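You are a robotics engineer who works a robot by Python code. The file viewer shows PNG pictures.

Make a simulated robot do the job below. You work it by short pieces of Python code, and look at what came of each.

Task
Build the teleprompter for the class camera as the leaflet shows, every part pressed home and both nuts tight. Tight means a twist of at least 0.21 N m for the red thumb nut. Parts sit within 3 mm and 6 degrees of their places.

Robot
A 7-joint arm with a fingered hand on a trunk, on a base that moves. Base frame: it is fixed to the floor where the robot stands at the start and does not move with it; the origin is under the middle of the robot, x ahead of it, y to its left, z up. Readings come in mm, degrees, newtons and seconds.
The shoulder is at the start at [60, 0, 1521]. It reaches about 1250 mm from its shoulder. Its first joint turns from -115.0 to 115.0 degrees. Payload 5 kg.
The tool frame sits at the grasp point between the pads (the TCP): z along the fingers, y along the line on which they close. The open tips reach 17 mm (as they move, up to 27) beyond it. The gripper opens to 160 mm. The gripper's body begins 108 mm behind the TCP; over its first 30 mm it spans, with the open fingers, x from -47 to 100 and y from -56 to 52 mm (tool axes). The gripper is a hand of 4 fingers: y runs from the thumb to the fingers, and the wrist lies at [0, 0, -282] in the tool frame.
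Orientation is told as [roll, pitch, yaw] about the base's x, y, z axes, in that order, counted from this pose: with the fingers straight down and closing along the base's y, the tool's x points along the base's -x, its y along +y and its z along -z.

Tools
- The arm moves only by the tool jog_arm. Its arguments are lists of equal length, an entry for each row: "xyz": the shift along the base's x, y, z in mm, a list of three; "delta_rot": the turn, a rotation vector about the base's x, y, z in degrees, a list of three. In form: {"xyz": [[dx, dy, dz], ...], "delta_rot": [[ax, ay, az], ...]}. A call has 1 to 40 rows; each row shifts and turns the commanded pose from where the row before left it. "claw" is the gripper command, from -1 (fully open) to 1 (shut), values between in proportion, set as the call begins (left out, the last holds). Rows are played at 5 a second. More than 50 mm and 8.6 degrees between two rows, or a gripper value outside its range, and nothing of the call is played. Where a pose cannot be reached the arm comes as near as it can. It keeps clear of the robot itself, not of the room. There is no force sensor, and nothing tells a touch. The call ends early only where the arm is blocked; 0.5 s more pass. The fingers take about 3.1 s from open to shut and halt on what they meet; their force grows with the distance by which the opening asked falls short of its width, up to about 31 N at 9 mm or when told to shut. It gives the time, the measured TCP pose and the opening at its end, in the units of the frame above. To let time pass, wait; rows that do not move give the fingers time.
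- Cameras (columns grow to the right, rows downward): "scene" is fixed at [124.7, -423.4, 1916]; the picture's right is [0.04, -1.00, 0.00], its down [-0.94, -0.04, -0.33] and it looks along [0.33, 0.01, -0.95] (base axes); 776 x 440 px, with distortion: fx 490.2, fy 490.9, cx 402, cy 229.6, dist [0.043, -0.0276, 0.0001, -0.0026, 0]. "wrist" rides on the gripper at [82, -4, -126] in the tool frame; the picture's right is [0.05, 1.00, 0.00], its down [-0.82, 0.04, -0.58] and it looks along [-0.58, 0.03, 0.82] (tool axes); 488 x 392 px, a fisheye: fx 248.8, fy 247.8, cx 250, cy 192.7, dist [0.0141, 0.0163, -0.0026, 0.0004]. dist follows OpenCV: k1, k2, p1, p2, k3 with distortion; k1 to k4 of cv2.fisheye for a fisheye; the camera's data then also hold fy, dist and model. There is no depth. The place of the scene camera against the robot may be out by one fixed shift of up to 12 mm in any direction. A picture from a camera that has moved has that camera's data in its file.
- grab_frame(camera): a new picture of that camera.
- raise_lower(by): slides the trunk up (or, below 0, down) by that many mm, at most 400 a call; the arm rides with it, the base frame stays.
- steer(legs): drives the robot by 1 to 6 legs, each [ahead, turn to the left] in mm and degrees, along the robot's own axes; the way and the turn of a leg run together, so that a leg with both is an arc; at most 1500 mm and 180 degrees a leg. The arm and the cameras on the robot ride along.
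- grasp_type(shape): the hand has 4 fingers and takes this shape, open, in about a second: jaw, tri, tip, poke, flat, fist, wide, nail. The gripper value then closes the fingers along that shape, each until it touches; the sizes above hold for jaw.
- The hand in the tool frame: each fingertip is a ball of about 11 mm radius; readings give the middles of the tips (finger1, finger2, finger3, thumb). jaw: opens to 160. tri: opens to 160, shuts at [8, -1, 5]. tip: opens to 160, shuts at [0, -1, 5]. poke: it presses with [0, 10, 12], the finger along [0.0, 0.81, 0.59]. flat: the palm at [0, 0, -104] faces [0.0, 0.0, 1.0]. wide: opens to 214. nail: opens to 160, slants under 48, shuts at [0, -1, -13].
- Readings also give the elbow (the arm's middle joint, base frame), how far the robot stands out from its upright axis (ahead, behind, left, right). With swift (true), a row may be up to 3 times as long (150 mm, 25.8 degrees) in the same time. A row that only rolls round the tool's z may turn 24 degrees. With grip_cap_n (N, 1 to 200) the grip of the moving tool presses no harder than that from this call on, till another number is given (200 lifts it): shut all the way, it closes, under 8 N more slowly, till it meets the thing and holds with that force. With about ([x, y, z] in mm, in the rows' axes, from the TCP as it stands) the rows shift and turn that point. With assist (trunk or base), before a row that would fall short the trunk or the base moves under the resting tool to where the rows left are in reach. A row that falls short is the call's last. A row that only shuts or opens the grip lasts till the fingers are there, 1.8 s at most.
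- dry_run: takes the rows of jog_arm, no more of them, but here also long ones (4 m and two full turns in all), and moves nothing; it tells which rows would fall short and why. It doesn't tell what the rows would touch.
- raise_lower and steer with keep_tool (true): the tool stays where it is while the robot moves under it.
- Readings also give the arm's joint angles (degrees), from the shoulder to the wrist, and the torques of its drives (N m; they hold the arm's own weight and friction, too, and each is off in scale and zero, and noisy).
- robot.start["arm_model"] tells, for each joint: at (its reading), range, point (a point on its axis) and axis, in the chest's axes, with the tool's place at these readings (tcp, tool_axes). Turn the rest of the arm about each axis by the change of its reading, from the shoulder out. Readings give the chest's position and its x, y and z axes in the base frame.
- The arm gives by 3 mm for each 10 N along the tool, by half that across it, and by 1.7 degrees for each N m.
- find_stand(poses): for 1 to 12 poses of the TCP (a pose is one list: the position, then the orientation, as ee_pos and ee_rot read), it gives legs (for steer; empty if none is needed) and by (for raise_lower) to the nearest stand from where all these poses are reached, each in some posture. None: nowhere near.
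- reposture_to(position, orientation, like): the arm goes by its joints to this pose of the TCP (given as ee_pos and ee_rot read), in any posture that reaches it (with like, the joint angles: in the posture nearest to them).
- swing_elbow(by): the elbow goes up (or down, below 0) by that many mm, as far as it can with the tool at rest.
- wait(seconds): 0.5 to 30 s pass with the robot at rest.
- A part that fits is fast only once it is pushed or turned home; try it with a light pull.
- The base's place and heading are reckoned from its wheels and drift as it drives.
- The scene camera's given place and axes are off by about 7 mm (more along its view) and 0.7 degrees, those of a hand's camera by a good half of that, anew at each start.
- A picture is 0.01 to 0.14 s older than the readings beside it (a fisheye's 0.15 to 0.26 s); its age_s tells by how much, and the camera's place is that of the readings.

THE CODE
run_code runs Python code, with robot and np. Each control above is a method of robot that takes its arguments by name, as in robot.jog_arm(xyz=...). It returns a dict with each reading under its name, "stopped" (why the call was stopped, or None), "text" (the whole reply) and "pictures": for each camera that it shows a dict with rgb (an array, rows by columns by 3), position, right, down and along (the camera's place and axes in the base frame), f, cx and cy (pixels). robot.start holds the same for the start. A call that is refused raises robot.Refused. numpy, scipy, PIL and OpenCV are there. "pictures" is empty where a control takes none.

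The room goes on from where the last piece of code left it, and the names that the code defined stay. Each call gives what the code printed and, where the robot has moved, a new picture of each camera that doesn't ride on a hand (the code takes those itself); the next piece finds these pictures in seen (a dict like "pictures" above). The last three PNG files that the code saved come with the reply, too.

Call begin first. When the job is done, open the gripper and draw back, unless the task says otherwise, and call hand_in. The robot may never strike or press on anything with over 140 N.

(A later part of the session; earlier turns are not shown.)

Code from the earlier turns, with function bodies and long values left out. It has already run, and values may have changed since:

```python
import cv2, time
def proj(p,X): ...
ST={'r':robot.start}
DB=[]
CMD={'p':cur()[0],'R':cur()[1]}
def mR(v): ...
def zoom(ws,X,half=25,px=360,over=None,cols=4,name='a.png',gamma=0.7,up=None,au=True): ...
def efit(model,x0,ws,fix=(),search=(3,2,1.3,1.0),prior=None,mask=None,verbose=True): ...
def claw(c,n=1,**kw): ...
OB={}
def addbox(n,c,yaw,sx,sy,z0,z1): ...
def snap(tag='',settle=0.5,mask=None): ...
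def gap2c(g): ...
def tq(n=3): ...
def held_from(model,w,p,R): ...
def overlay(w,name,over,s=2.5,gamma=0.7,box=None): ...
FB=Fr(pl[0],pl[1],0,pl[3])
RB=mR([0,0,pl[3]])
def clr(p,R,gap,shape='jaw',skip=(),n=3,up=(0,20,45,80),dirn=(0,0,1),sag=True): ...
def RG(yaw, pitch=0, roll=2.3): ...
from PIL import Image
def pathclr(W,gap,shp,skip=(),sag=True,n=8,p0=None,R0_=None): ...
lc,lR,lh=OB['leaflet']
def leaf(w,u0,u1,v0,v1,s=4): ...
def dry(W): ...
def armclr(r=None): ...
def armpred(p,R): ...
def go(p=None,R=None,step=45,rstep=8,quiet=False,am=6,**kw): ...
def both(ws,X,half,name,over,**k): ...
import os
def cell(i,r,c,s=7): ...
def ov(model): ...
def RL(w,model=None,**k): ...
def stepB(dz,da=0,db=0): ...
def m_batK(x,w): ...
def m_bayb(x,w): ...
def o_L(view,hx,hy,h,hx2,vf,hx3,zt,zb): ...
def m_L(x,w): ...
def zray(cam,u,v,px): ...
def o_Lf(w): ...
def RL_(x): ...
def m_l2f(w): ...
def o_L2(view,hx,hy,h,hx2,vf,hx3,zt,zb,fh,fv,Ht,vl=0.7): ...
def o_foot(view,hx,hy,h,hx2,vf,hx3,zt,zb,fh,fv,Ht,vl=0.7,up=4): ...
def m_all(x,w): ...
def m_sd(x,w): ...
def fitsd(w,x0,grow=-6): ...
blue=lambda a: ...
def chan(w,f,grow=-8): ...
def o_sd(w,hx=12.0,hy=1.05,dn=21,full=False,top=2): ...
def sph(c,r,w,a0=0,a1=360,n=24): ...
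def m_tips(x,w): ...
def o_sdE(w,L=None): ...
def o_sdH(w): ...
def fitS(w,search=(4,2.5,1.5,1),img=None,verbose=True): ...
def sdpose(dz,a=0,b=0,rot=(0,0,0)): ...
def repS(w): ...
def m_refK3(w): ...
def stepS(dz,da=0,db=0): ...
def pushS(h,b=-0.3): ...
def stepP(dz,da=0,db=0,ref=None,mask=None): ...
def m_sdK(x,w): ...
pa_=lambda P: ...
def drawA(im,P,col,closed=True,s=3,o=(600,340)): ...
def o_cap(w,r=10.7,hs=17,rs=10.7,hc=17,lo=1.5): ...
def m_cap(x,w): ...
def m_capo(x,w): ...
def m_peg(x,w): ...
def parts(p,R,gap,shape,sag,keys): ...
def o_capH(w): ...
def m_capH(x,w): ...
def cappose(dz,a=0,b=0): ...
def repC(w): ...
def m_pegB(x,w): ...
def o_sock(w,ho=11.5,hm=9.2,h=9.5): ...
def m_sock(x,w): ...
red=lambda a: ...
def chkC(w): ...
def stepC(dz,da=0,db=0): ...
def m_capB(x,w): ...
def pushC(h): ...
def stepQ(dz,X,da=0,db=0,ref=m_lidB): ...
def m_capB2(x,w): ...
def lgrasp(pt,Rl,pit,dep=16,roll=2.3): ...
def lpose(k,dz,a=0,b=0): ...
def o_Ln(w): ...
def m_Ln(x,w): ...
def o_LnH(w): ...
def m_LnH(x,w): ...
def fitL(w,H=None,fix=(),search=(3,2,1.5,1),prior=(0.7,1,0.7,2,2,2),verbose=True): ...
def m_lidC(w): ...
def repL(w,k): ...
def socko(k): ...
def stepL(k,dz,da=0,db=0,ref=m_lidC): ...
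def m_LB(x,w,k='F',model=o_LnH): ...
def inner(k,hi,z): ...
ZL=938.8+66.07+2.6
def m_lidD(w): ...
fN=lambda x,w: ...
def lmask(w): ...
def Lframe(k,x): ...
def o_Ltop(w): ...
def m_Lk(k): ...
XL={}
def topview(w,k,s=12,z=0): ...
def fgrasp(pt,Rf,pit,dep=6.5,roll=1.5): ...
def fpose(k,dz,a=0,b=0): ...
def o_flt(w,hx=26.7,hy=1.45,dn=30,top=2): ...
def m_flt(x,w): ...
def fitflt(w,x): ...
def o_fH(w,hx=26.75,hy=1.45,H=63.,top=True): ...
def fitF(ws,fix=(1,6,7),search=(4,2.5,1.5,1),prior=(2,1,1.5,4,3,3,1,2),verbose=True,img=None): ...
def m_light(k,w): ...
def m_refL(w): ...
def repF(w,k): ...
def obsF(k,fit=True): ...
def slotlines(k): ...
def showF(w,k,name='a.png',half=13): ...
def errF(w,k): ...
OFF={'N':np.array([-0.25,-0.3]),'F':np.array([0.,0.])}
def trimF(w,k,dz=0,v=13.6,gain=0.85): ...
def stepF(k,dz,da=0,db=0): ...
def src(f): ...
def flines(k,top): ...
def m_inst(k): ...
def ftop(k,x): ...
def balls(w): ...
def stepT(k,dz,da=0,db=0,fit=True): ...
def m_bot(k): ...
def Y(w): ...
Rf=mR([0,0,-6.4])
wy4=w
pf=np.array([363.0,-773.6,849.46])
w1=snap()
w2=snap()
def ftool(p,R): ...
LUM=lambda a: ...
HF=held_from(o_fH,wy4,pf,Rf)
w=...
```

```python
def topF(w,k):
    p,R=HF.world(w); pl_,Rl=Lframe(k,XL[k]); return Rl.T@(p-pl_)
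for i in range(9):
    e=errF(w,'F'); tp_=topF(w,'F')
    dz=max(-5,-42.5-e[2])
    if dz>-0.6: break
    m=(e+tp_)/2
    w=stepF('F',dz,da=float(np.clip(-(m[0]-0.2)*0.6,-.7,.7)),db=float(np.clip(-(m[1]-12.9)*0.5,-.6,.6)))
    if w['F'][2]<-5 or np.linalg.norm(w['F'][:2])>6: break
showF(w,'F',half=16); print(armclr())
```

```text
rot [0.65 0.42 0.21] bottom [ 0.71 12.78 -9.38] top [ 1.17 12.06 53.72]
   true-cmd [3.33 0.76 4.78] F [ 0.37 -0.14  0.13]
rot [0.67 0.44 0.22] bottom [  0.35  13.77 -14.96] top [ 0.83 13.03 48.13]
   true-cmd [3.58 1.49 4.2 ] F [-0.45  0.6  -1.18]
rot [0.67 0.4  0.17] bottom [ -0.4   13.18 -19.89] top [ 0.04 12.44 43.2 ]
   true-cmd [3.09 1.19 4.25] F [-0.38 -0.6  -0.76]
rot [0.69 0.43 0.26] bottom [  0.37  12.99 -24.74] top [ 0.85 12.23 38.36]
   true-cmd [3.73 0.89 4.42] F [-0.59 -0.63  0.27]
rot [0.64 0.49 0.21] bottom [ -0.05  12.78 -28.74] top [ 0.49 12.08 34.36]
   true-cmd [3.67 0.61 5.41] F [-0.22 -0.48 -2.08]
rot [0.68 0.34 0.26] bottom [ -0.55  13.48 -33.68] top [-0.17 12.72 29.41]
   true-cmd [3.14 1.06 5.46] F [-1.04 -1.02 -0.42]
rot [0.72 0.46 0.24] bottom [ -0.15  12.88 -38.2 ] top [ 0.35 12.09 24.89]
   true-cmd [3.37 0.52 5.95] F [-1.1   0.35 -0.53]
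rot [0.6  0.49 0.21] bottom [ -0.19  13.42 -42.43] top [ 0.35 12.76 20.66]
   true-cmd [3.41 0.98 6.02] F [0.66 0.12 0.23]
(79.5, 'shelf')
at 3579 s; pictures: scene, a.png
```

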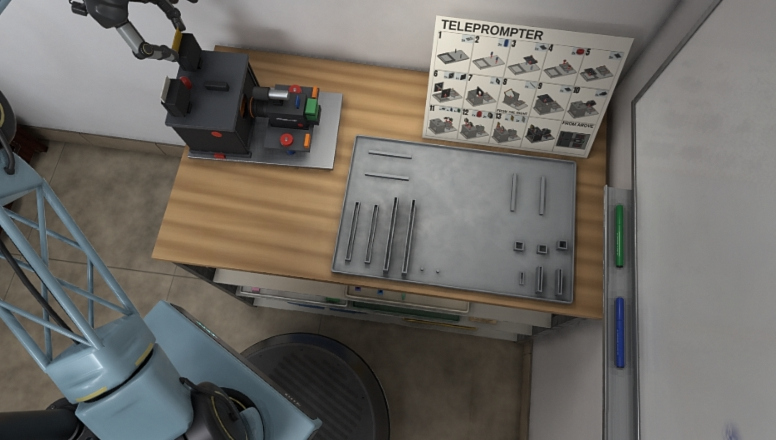

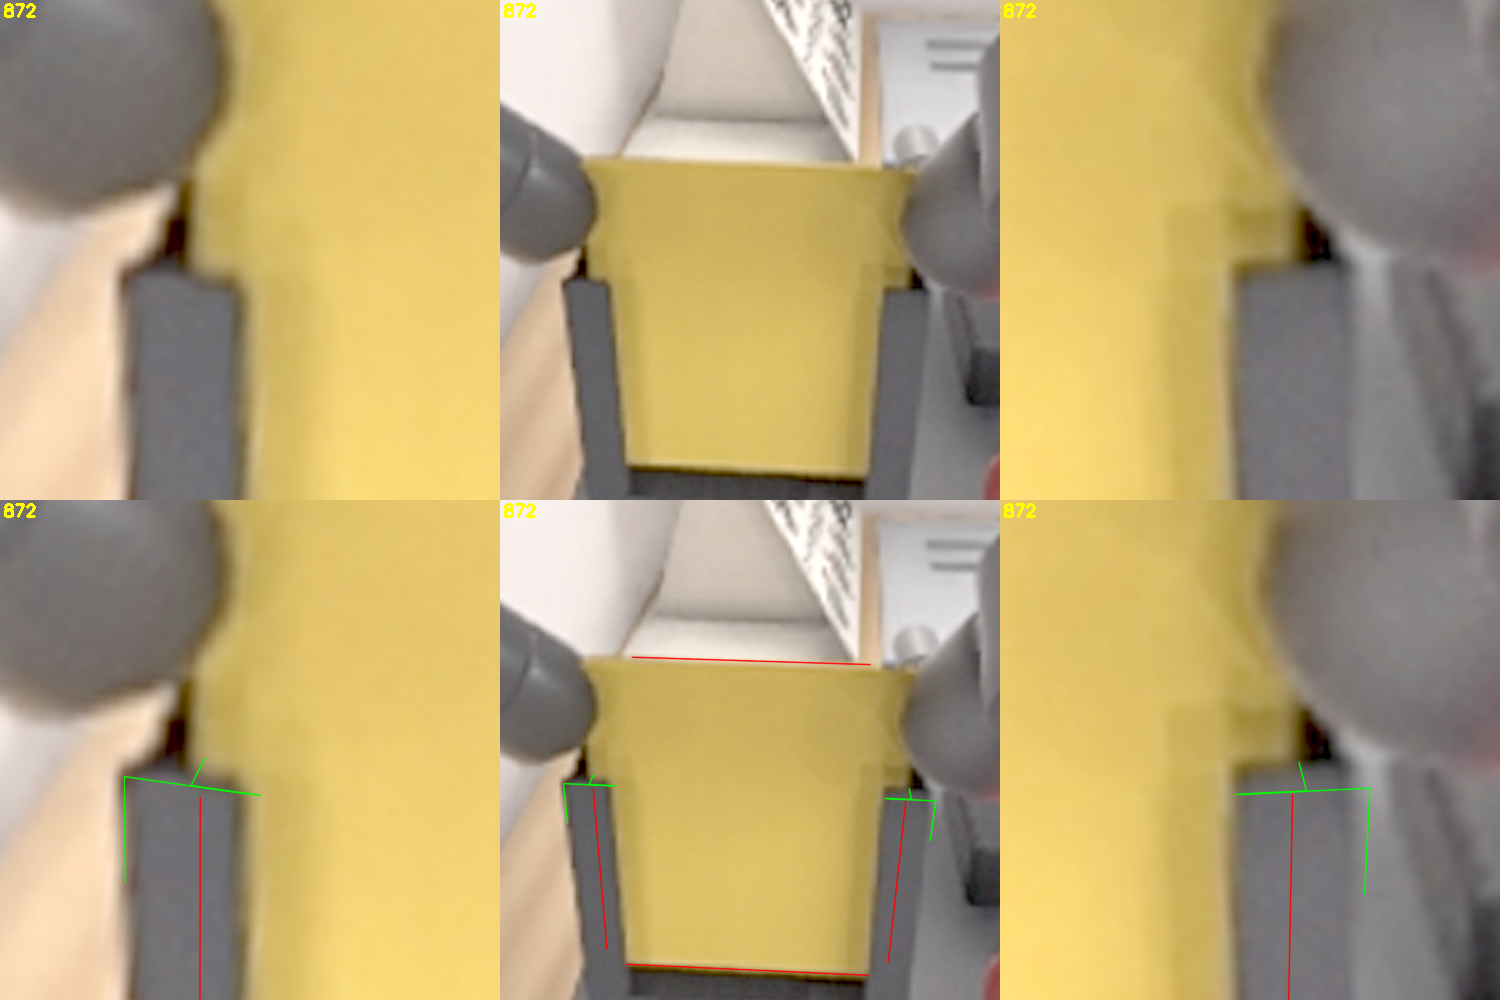

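```python
print(clr(w['tp'],w['tR'],66,'tip',skip=('lightF',),n=3))
claw(gap2c(66),3,grip_cap_n=200); print(ST['r']['finger_gap'])
w=snap(); RL(w,m_refL,verbose=False); x=efit(m_inst('F'),[0,0,15,0],[w],search=(3,2,1.2,1),prior=(1,0.5,10,2)); wA=w
go(CMD['p']+[0,0,35],step=7,quiet=True); print(armclr())
claw(1.0,3,grip_cap_n=200)
w=snap(); RL(w,m_refL,verbose=False); x=efit(m_inst('F'),x,[w],search=(3,2,1.2,1),prior=(1,0.5,10,2))
p,R=Lframe('F',XL['F'])
both([wA,w],p+R@[0,13,-15],48,'a.png',ov(m_inst('F')(x,w)),up=[0,0,1])
for f in('t1.png','t2.png'): os.remove(f)
XT=ftop('F',x); print([RB.T@(b-XT)-[0,0,11] for b in balls(w)],w['tp']-w['cmd_p'])
```

```text
[(23.2, 'fltN'), (26.9, 'lightN'), (41.4, 'capB')]
65.5
[ 0.41 -0.36 15.34  1.24] mad 0.13 n 58 sd [0.09 0.22 0.15 0.27]
(63.6, 'shelf')
[-0.07 -1.58 13.88  1.35] mad 0.16 n 57 sd [0.11 0.3  0.28 0.34]
[array([ 7.08,  1.88, 20.51]), array([-8.98,  3.24, 23.35])] [3.81 1.71 4.88]
at 3587 s; pictures: scene, a.png
```

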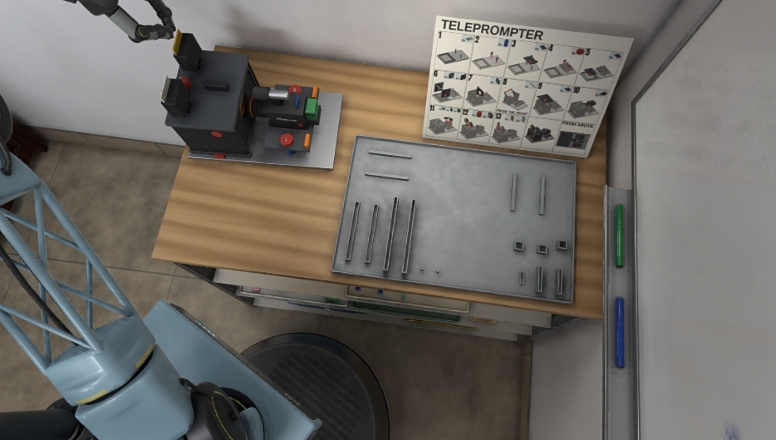

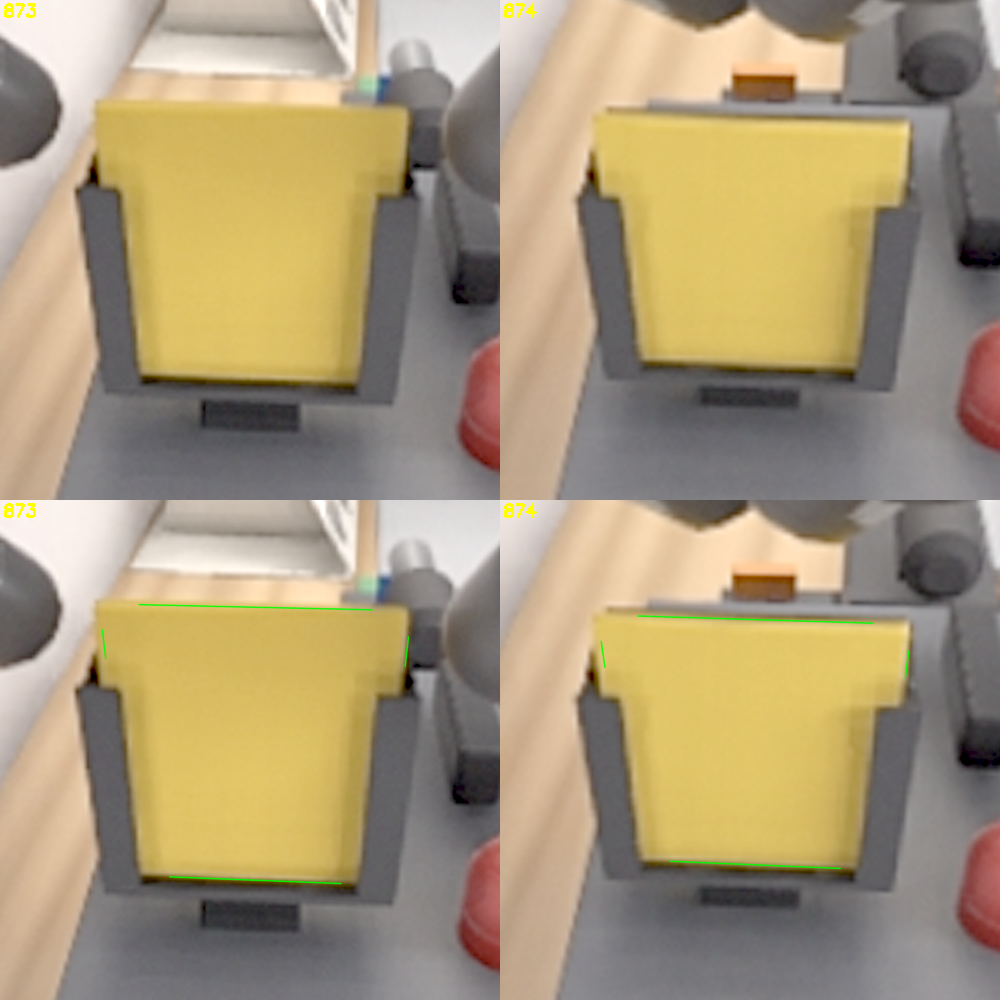

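```python
x=np.array([0.4,-0.4,15.2,1.0]); XT=ftop('F',x)
e=RB.T@(balls(w)[0]-XT)-[0,0,11]; print(e)
d=RB@[-e[0]+3,-e[1]-0.3,-e[2]+5]
print(pathclr([(CMD['p']+d-[0,0,6],CMD['R'])],0,'tip',skip=('lightF',)))
go(CMD['p']+d,step=4,quiet=True)
t0=tq(3); w=stepT('F',-2)
e=RB.T@(balls(w)[0]-XT)-[0,0,11]
w=stepT('F',-2,db=float(np.clip(-e[1]-0.2,-1,1)))
both([w],p+R@[0,13,-10],48,'a.png',ov(m_inst('F')(x,w)),up=[0,0,1])
for f in('t1.png','t2.png'): os.remove(f)
```

```text
[ 6.63  0.7  19.19]
[(42.8, 'fltN')]
balls [array([ 2.64, -0.68,  3.59]), array([-13.41,   0.67,   6.41])] true-cmd [3.43 1.34 5.46] F [-2.06 -0.58 -0.9 ] arm (71.1, 'shelf')
balls [array([ 2.64, -0.37,  3.22]), array([-13.42,   0.98,   6.04])] true-cmd [3.41 1.17 7.09] F [-0.4  -1.97 -1.52] arm (71.8, 'shelf')
at 3593 s; pictures: scene, a.png
```

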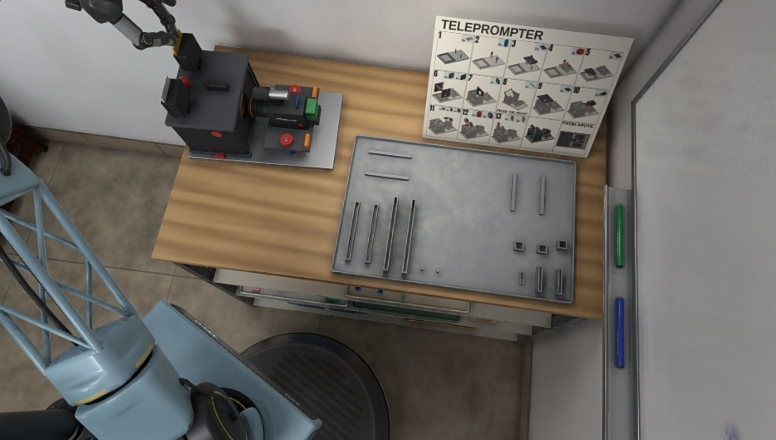

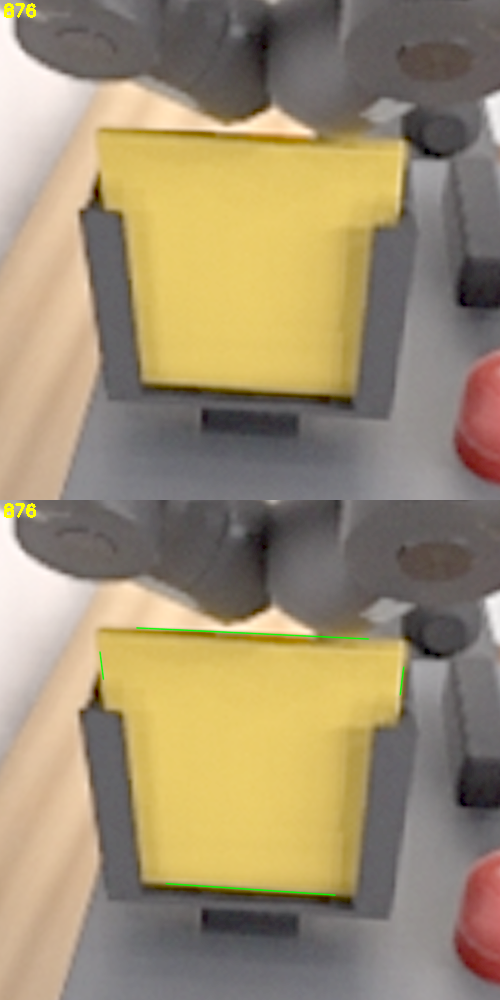

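```python
print(efit(m_bot('F'),[15,0],[w],search=(2,1.2,1),verbose=False))
for i in range(8):
    w=stepT('F',-2); print('   top by lower edge',efit(m_bot('F'),[15,0],[w],search=(2,1.2,1),verbose=False))
    if w['F'][2]<-18 or np.linalg.norm(w['F'][:2])>9: break
both([w],p+R@[0,13,-10],48,'a.png',ov(m_inst('F')(x,w)),up=[0,0,1])
for f in('t1.png','t2.png'): os.remove(f)
```

```text
[15.2   0.98]
balls [array([ 2.19, -0.44,  3.11]), array([-13.86,   0.93,   5.93])] true-cmd [2.96 1.14 8.98] F [-1.86 -1.18 -6.3 ] arm (71.9, 'shelf')
   top by lower edge [15.19  0.87]
balls [array([ 2.1 , -0.  ,  2.94]), array([-13.95,   1.37,   5.77])] true-cmd [ 2.9   1.58 10.82] F [ -3.14  -1.65 -10.25] arm (74.4, 'shelf')
   top by lower edge [15.31  1.16]
balls [array([ 1.96, -0.01,  2.77]), array([-14.09,   1.36,   5.61])] true-cmd [ 2.76  1.58 12.65] F [ -0.15  -1.69 -15.6 ] arm (74.9, 'shelf')
   top by lower edge [15.25  1.26]
balls [array([1.79, 0.04, 2.57]), array([-13.98,   1.3 ,   5.82])] true-cmd [ 2.6   1.64 14.44] F [ -3.39  -1.9  -19.66] arm (74.7, 'shelf')
   top by lower edge [15.17  1.03]
at 3600 s; pictures: scene, a.png
```

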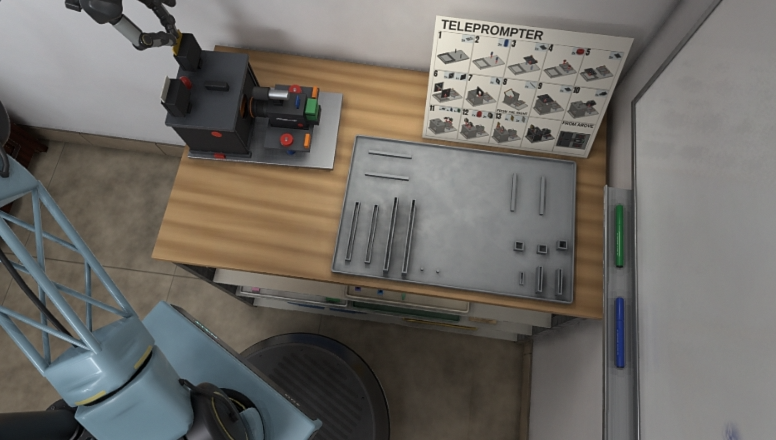

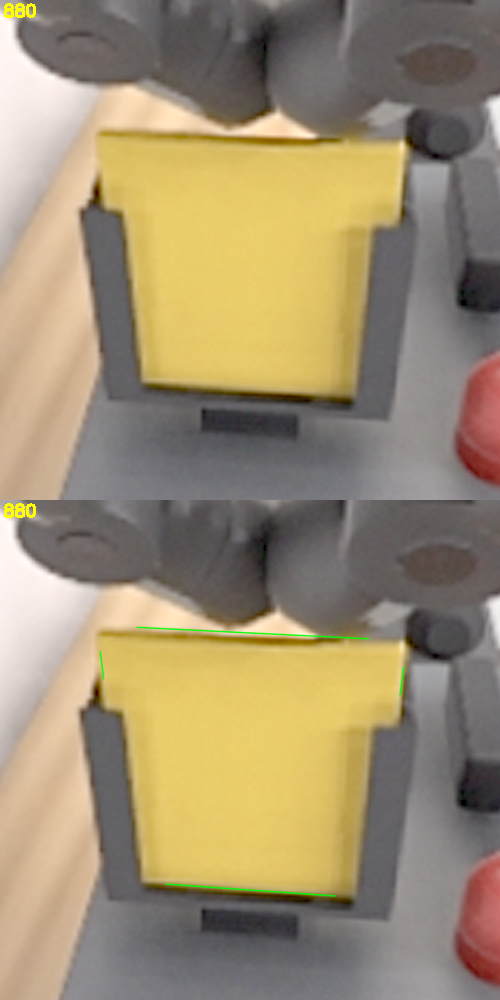

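```python
def circ(c,r,w,n=40):
    z=c-w['position']; z/=np.linalg.norm(z); a=np.cross(z,[0,0,1.]); a/=np.linalg.norm(a); b=np.cross(z,a)
    return [c+r*(np.cos(t)*a+np.sin(t)*b) for t in np.linspace(0,2*np.pi,n)]
both([w],XT+RB@[-5,0,4],26,'a.png',[np.array(circ(b,11,w)) for b in balls(w)]+ov(m_inst('F')(x,w)),up=[0,0,1])
for f in('t1.png','t2.png'): os.remove(f)
overlay(w,'b.png',[],s=2)
print(ST['r']['text']); print(clr(w['tp'],w['tR'],0,'tip',n=6,up=(0,)))
im=seen['scene']['rgb'][0:110,90:260]; Image.fromarray(cv2.resize(im,None,fx=6,fy=6,interpolation=cv2.INTER_CUBIC)).save('c.png')
```

```text
time: 3599.5
ee_pos: [813.7, 84.0, 1042.0]
ee_rot: [3.0, -29.5, -94.7]
finger_gap: 0.1
shape: tip
fingertips: [[30.1, 94.9, 4.5], [0.8, 6.4, 6.5], [-30.2, 93.4, 4.6], [0.0, -9.2, 2.4]]
joint angles: [-70.5, 51.4, -23.3, 64.5, -10.4, 76.2, 26.1]
joint torques: [-1.34, -33.14, 0.52, -8.4, 1.62, -0.74, -0.01]
elbow: [382.8, 109.0, 1422.3]
trunk travel left (down, up): [-497.0, 493.0]
robot x, y, heading: [-9.9, -81.7, -34.8]
stands out: [695.0, 310.0, 789.0, 350.0]
chest position: [-13.0, -82.3, 1141.7]
chest axes: [[0.8194, -0.5732, 0.0007], [0.5732, 0.8194, 0.0005], [-0.0008, 0.0, 1.0]]
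[(17.9, 'lightF'), (49.0, 'backwall'), (50.6, 'fltN'), (58.2, 'lightN'), (66.1, 'capB'), (76.6, 'sockF')]
at 3600 s; pictures: a.png, b.png, c.png
```

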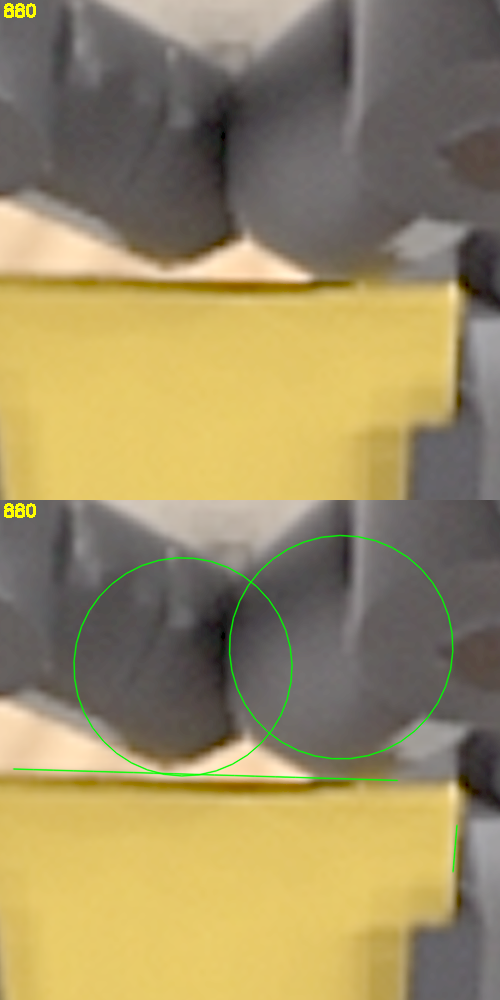

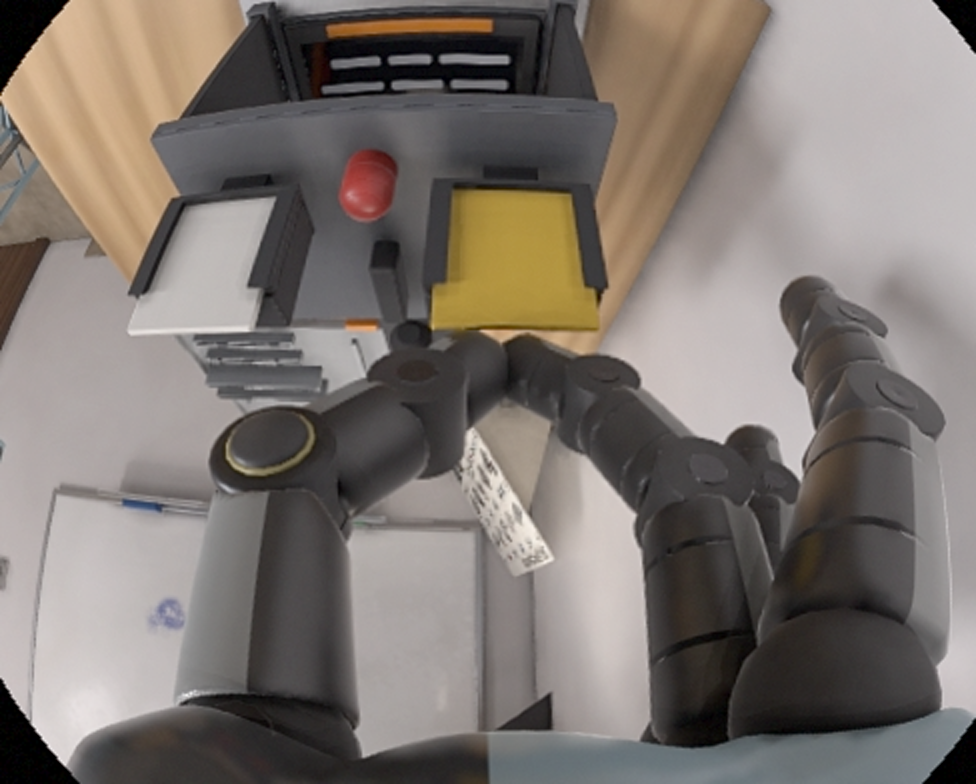

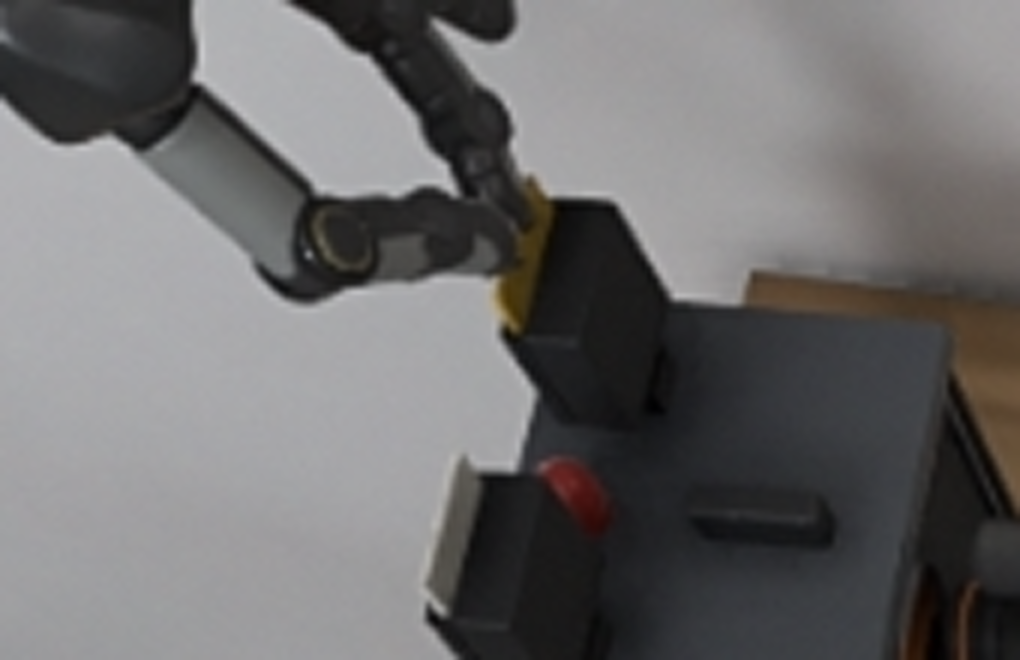

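```python
go(CMD['p']+[0,0,14],step=3,quiet=True); go(CMD['p']+RB@[13,-0.3,0],step=5,quiet=True); print(armclr())
go(CMD['p']+[0,0,-2],step=2,quiet=True)
t0=tq(3)
for i in range(9):
    w=stepT('F',-2); print('   top by lower edge',efit(m_bot('F'),[15,0],[w],search=(2,1.2,1),verbose=False))
    if w['F'][2]<-18 or np.linalg.norm(w['F'][:2])>9: break
both([w],p+R@[0,13,-10],48,'a.png',ov(m_inst('F')(x,w)),up=[0,0,1])
for f in('t1.png','t2.png'): os.remove(f)
```

```text
(66.8, 'shelf')
balls [array([14.95, -1.44,  3.15]), array([-1.2 , -0.35,  5.89])] true-cmd [2.68 0.45 5.03] F [ 0.33 -0.04 -0.15] arm (68.3, 'shelf')
   top by lower edge [14.89  1.61]
balls [array([15.32, -1.27,  2.82]), array([-0.82, -0.18,  5.56])] true-cmd [3.07 0.59 6.69] F [ 0.82 -0.69 -3.75] arm (68.6, 'shelf')
   top by lower edge [15.11  1.1 ]
balls [array([14.95, -0.84,  2.61]), array([-1.21,  0.26,  5.32])] true-cmd [2.7  1.06 8.46] F [-1.92 -1.7  -6.95] arm (69.1, 'shelf')
   top by lower edge [14.89  1.69]
balls [array([14.98, -0.6 ,  2.66]), array([-1.17,  0.49,  5.39])] true-cmd [ 2.75  1.29 10.53] F [ -1.45  -1.85 -11.4 ] arm (71.0, 'shelf')
   top by lower edge [14.93  1.64]
balls [array([14.98, -0.82,  2.6 ]), array([-1.17,  0.27,  5.33])] true-cmd [ 2.75  1.07 12.46] F [ -0.19  -1.7  -12.77] arm (70.4, 'shelf')
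   top by lower edge [14.9   1.81]
balls [array([14.68, -0.71,  2.56]), array([-1.47,  0.38,  5.3 ])] true-cmd [ 2.45  1.19 14.43] F [ -2.52  -3.55 -19.23] arm (71.2, 'shelf')
   top by lower edge [15.12  1.54]
at 3614 s; pictures: scene, a.png
```

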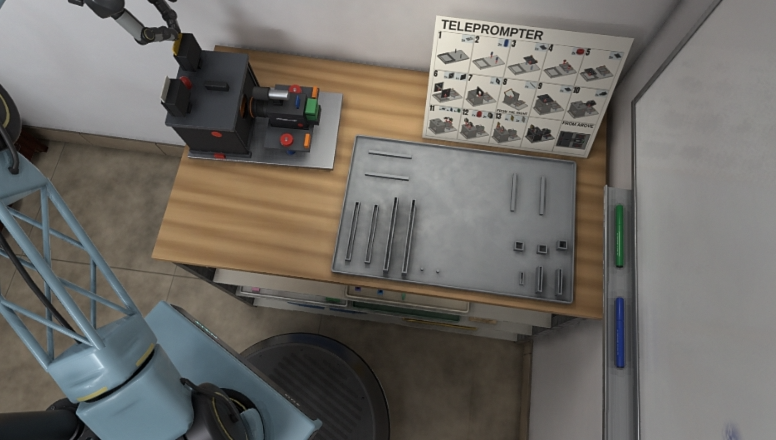

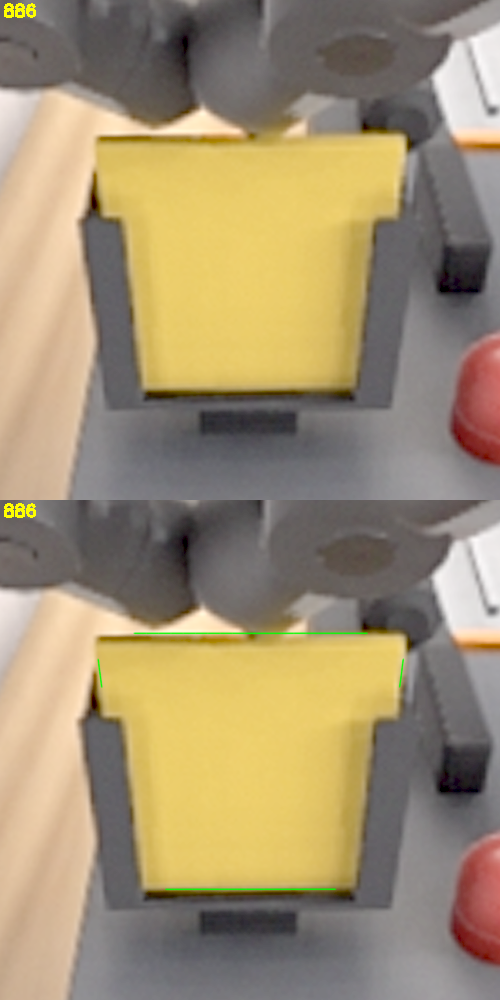

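```python
go(CMD['p']+[0,0,14],step=3,quiet=True); go(CMD['p']+RB@[0,10,15],step=8,quiet=True)
addbox('fltF',ftop('F',x),-3.39,54,3,ZL-48,ZL+15.3); OB.pop('yellow',None)
go(CMD['p']+RB@[-70,70,0],step=20,quiet=True); claw(-0.3,4); print(armclr())
R1=mR([0,0,-3.39])@RG(-90,-50,1.5)
p1=FB(0,225,1000)
print(dry([(p1,R1)]),pathclr([(p1,R1)],104,'tip'))
```

```text
(143.6, 'shelf')
every row is in reach
fingertips at the last pose, as now bent (base frame): [[893.0, 189.0, 992.0], [832.0, 157.0, 1002.0], [891.0, 150.0, 1038.0], [706.0, 163.0, 1002.0]] [(44.6, 'lightF')]
at 3620 s; pictures: scene
```

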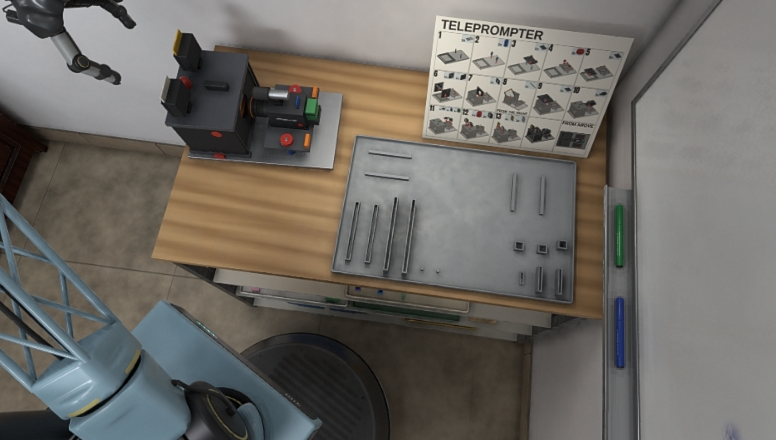

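```python
R1=mR([0,0,-3.39])@RG(-90,-46,1.5); p1=FB(-5,220,1005)
go(p1,R1,step=15,rstep=5,quiet=True); print(ST['r']['stopped'],armclr())
w=snap(); RL(w,m_refL,verbose=True); wfin1=w
xa=efit(m_inst('N'),[0,0,15,0],[w],search=(3,2,1.2,1),prior=(1,0.3,10,2)); xb=efit(m_inst('F'),[0,0,15,0],[w],search=(3,2,1.2,1),prior=(1,0.3,10,2))
overlay(w,'b.png',[],s=2.2)
zoom([w],FB(0,146,985),half=105,px=1100,name='a.png',up=[0,0,1],gamma=0.55)
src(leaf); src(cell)
```

```text
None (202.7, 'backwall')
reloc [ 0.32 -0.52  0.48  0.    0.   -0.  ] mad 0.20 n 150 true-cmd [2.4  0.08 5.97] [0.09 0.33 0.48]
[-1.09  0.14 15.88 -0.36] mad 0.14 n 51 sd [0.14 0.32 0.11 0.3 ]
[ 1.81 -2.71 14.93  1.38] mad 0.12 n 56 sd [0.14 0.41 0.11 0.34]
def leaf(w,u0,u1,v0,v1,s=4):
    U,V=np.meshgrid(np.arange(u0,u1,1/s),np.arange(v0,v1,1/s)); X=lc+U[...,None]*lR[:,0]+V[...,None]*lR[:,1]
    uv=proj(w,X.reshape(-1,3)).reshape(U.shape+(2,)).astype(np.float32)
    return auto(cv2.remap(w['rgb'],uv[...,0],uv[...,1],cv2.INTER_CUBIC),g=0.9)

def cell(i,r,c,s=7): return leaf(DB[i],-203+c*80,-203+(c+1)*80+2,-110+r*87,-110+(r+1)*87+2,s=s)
at 3621 s; pictures: scene, b.png, a.png
```

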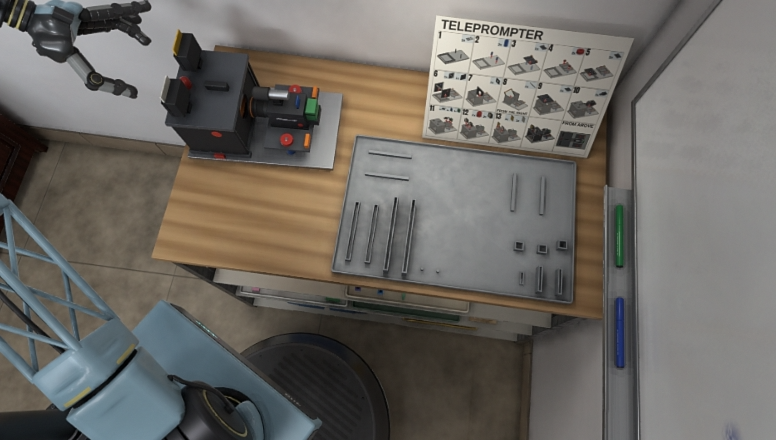

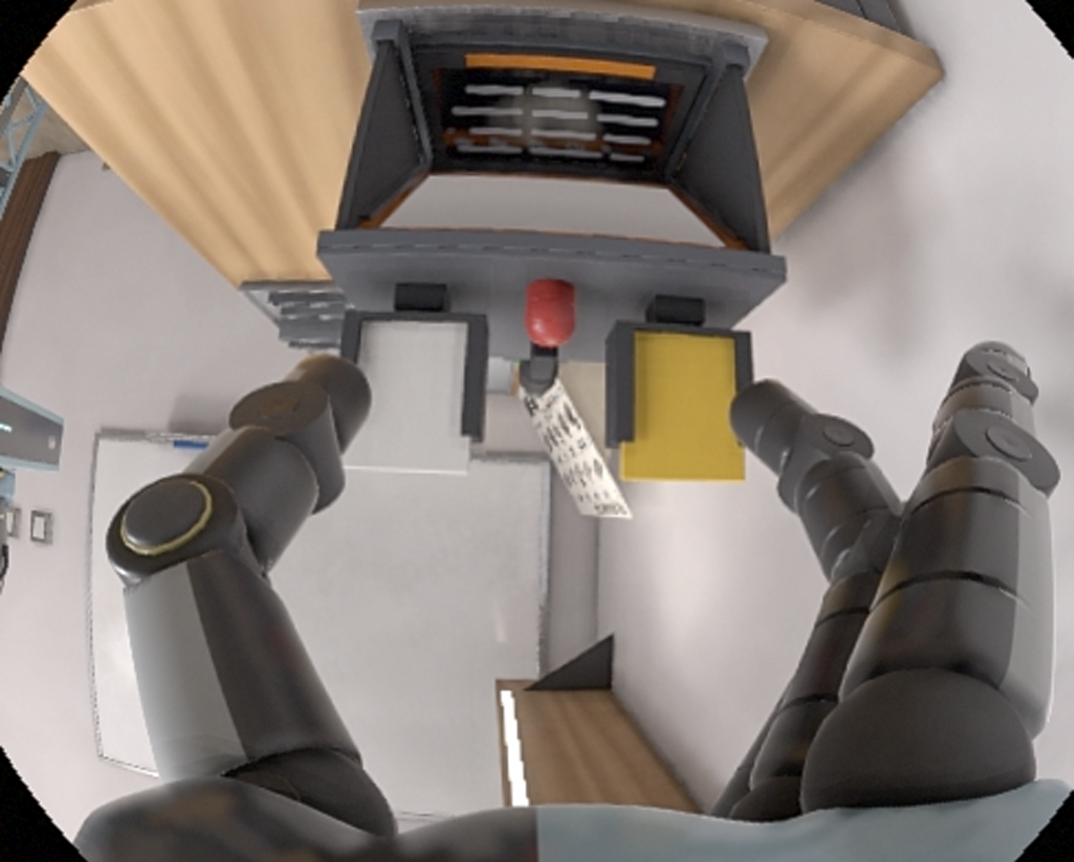

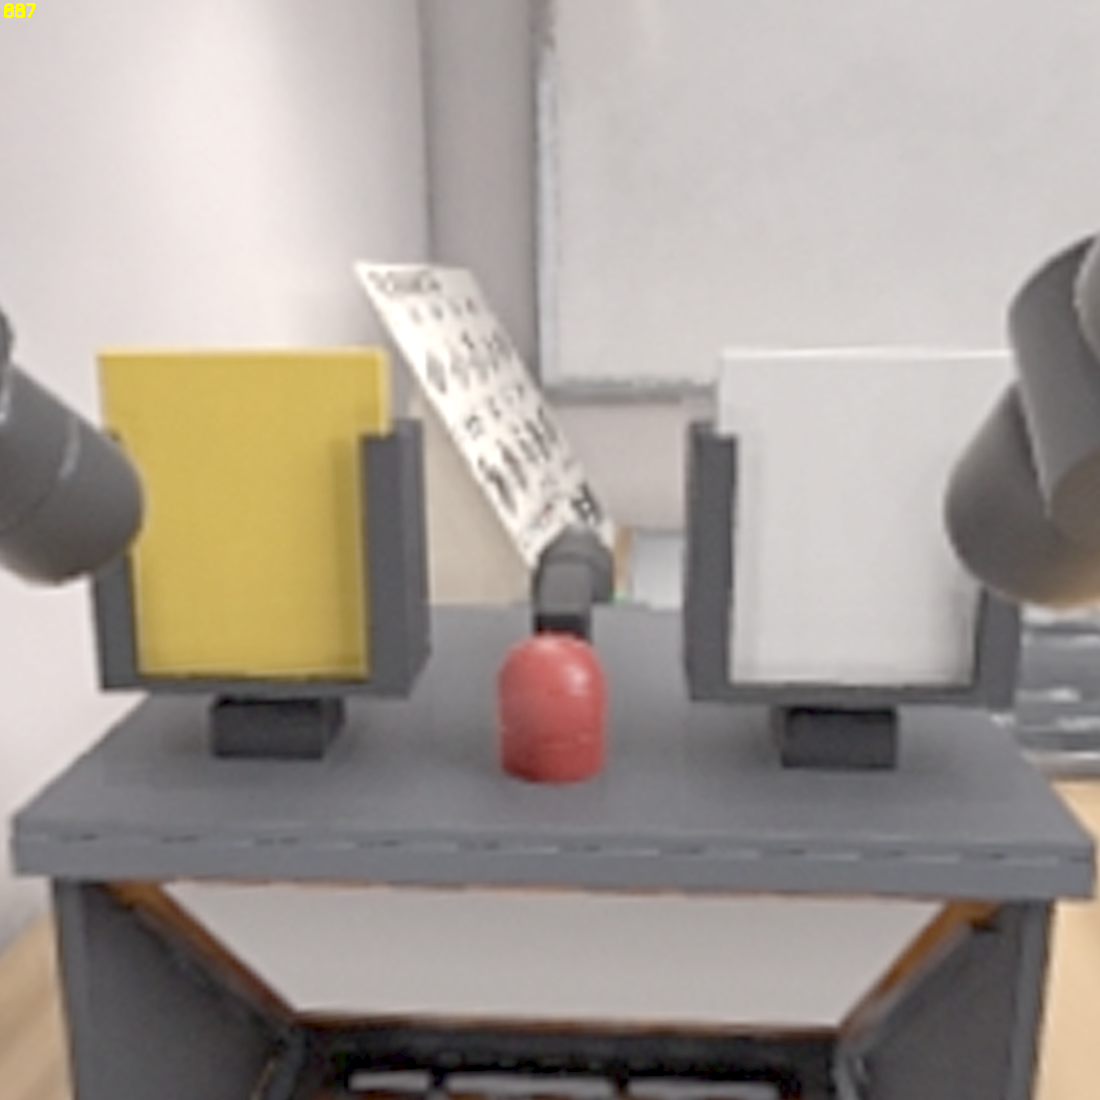

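```python
def best(r,c,n=4):
    X=lc+(-203+(c+.5)*80)*lR[:,0]+(-110+(r+.5)*87)*lR[:,1]; out=[]
    it=DB.items() if isinstance(DB,dict) else enumerate(DB)
    for i,w in it:
        if w['rgb'].shape[1]!=488: continue
        d=X-w['position']; D=np.linalg.norm(d)
        if d@w['along']/D<0.6: continue
        q=proj(w,np.array([X+a*40*lR[:,0]+b*43*lR[:,1] for a,b in((-1,-1),(1,-1),(1,1),(-1,1))]))
        if q.min()<0 or q[:,0].max()>487 or q[:,1].max()>391: continue
        out.append((cv2.contourArea(q.astype(np.float32)),i))
    return [(int(a),i) for a,i in sorted(out,reverse=True)[:n]]
B={c:best(2,c,6) for c in range(5)}; print(B)
Image.fromarray(np.vstack([np.hstack([cell(B[c][k][1],2,c,s=6) for c in (2,3,4)]) for k in (0,1)])).save('a.png')
```

```text
{0: [(15679, 49), (11157, 48), (10444, 8), (8657, 9), (8588, 110), (8561, 108)], 1: [(10538, 9), (8908, 8), (8710, 10), (8690, 475), (8597, 476), (8036, 477)], 2: [(17161, 475), (16889, 476), (14895, 477), (11017, 474), (10471, 10), (9369, 11)], 3: [(10366, 11), (9000, 10), (7140, 273), (6193, 9), (4016, 471), (3378, 606)], 4: [(8253, 11), (7046, 277), (7040, 278), (6995, 276), (6655, 275), (6578, 280)]}
at 3621 s; pictures: a.png
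```

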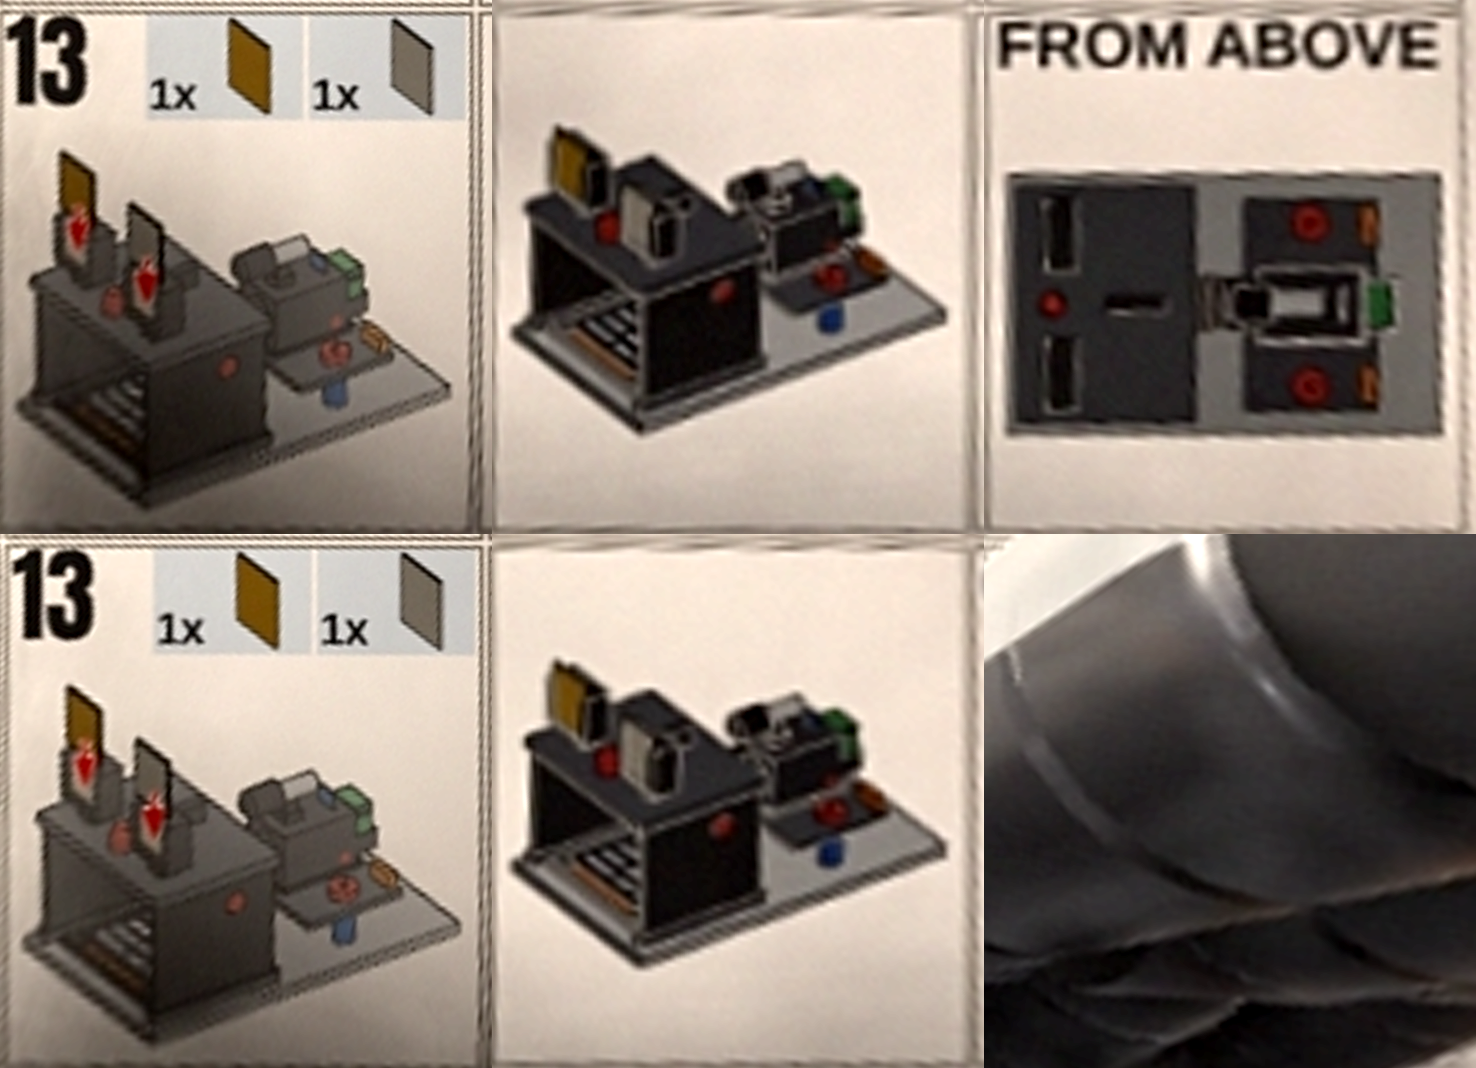

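```python
R2=mR([0,0,-3.39])@RG(-45,-25,0); R3=mR([0,0,-3.39])@RG(0,-25,0)
W=[(FB(-60,240,1060),mR([0,0,-3.39])@RG(-90,-30,0)),(FB(-170,180,1050),R2),(FB(-175,60,990),R3),(FB(-150,-60,930),R3)]
print(dry(W)); print(pathclr(W,104,'tip')); print([armpred(*w_) for w_ in W])
```

```text
every row is in reach
fingertips at the last pose, as now bent (base frame): [[577.0, 12.0, 934.0], [608.0, -50.0, 930.0], [631.0, 9.0, 959.0], [602.0, -176.0, 932.0]]
[(42.4, 'fltF'), (70.9, 'fltF'), (35.8, 'lightN'), (11.5, 'lidB')]
[(160.3, 'shelf'), (240.0, 'shelf'), (281.9, 'shelf'), (275.0, 'shelf')]
at 3621 s; pictures: scene
```

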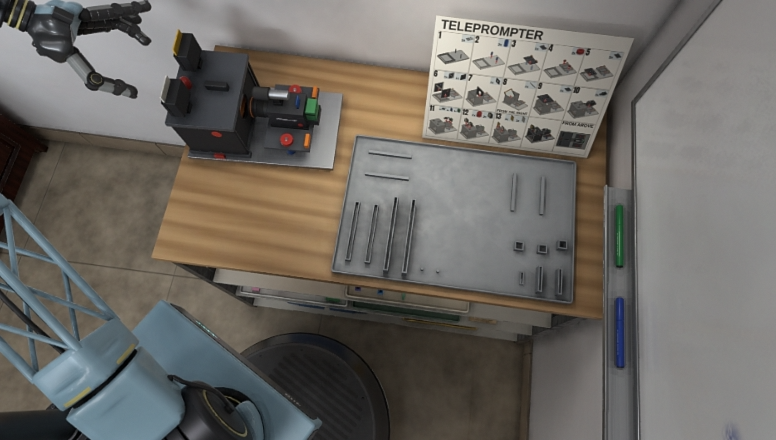

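```python
W=[(FB(-60,240,1060),mR([0,0,-3.39])@RG(-90,-30,0)),(FB(-180,180,1050),R2),(FB(-200,60,960),R3),(FB(-185,-70,930),R3)]
print(pathclr(W,104,'tip'))
ws=[]
for i,(p_,R_) in enumerate(W):
    go(p_,R_,step=30,rstep=6,quiet=True); print(ST['r']['stopped'],ST['r']['ee_pos'])
    if i>=1: ws.append(snap())
zoom([ws[0]],FB(0,60,890),half=190,px=900,name='a.png',up=[0,0,1],gamma=0.55)
zoom([ws[1]],FB(-30,80,900),half=150,px=900,name='b.png',up=[0,0,1],gamma=0.55)
zoom([ws[2]],FB(0,-70,870),half=120,px=1000,name='c.png',up=[0,0,1],gamma=0.55)
```

```text
[(42.4, 'fltF'), (71.1, 'fltF'), (48.8, 'lightN'), (46.5, 'lidB')]
None [710.2, 184.0, 1066.1]
None [587.2, 129.9, 1054.6]
None [560.0, 11.1, 967.2]
None [566.2, -119.5, 936.0]
at 3630 s; pictures: scene, a.png, b.png, c.png
```

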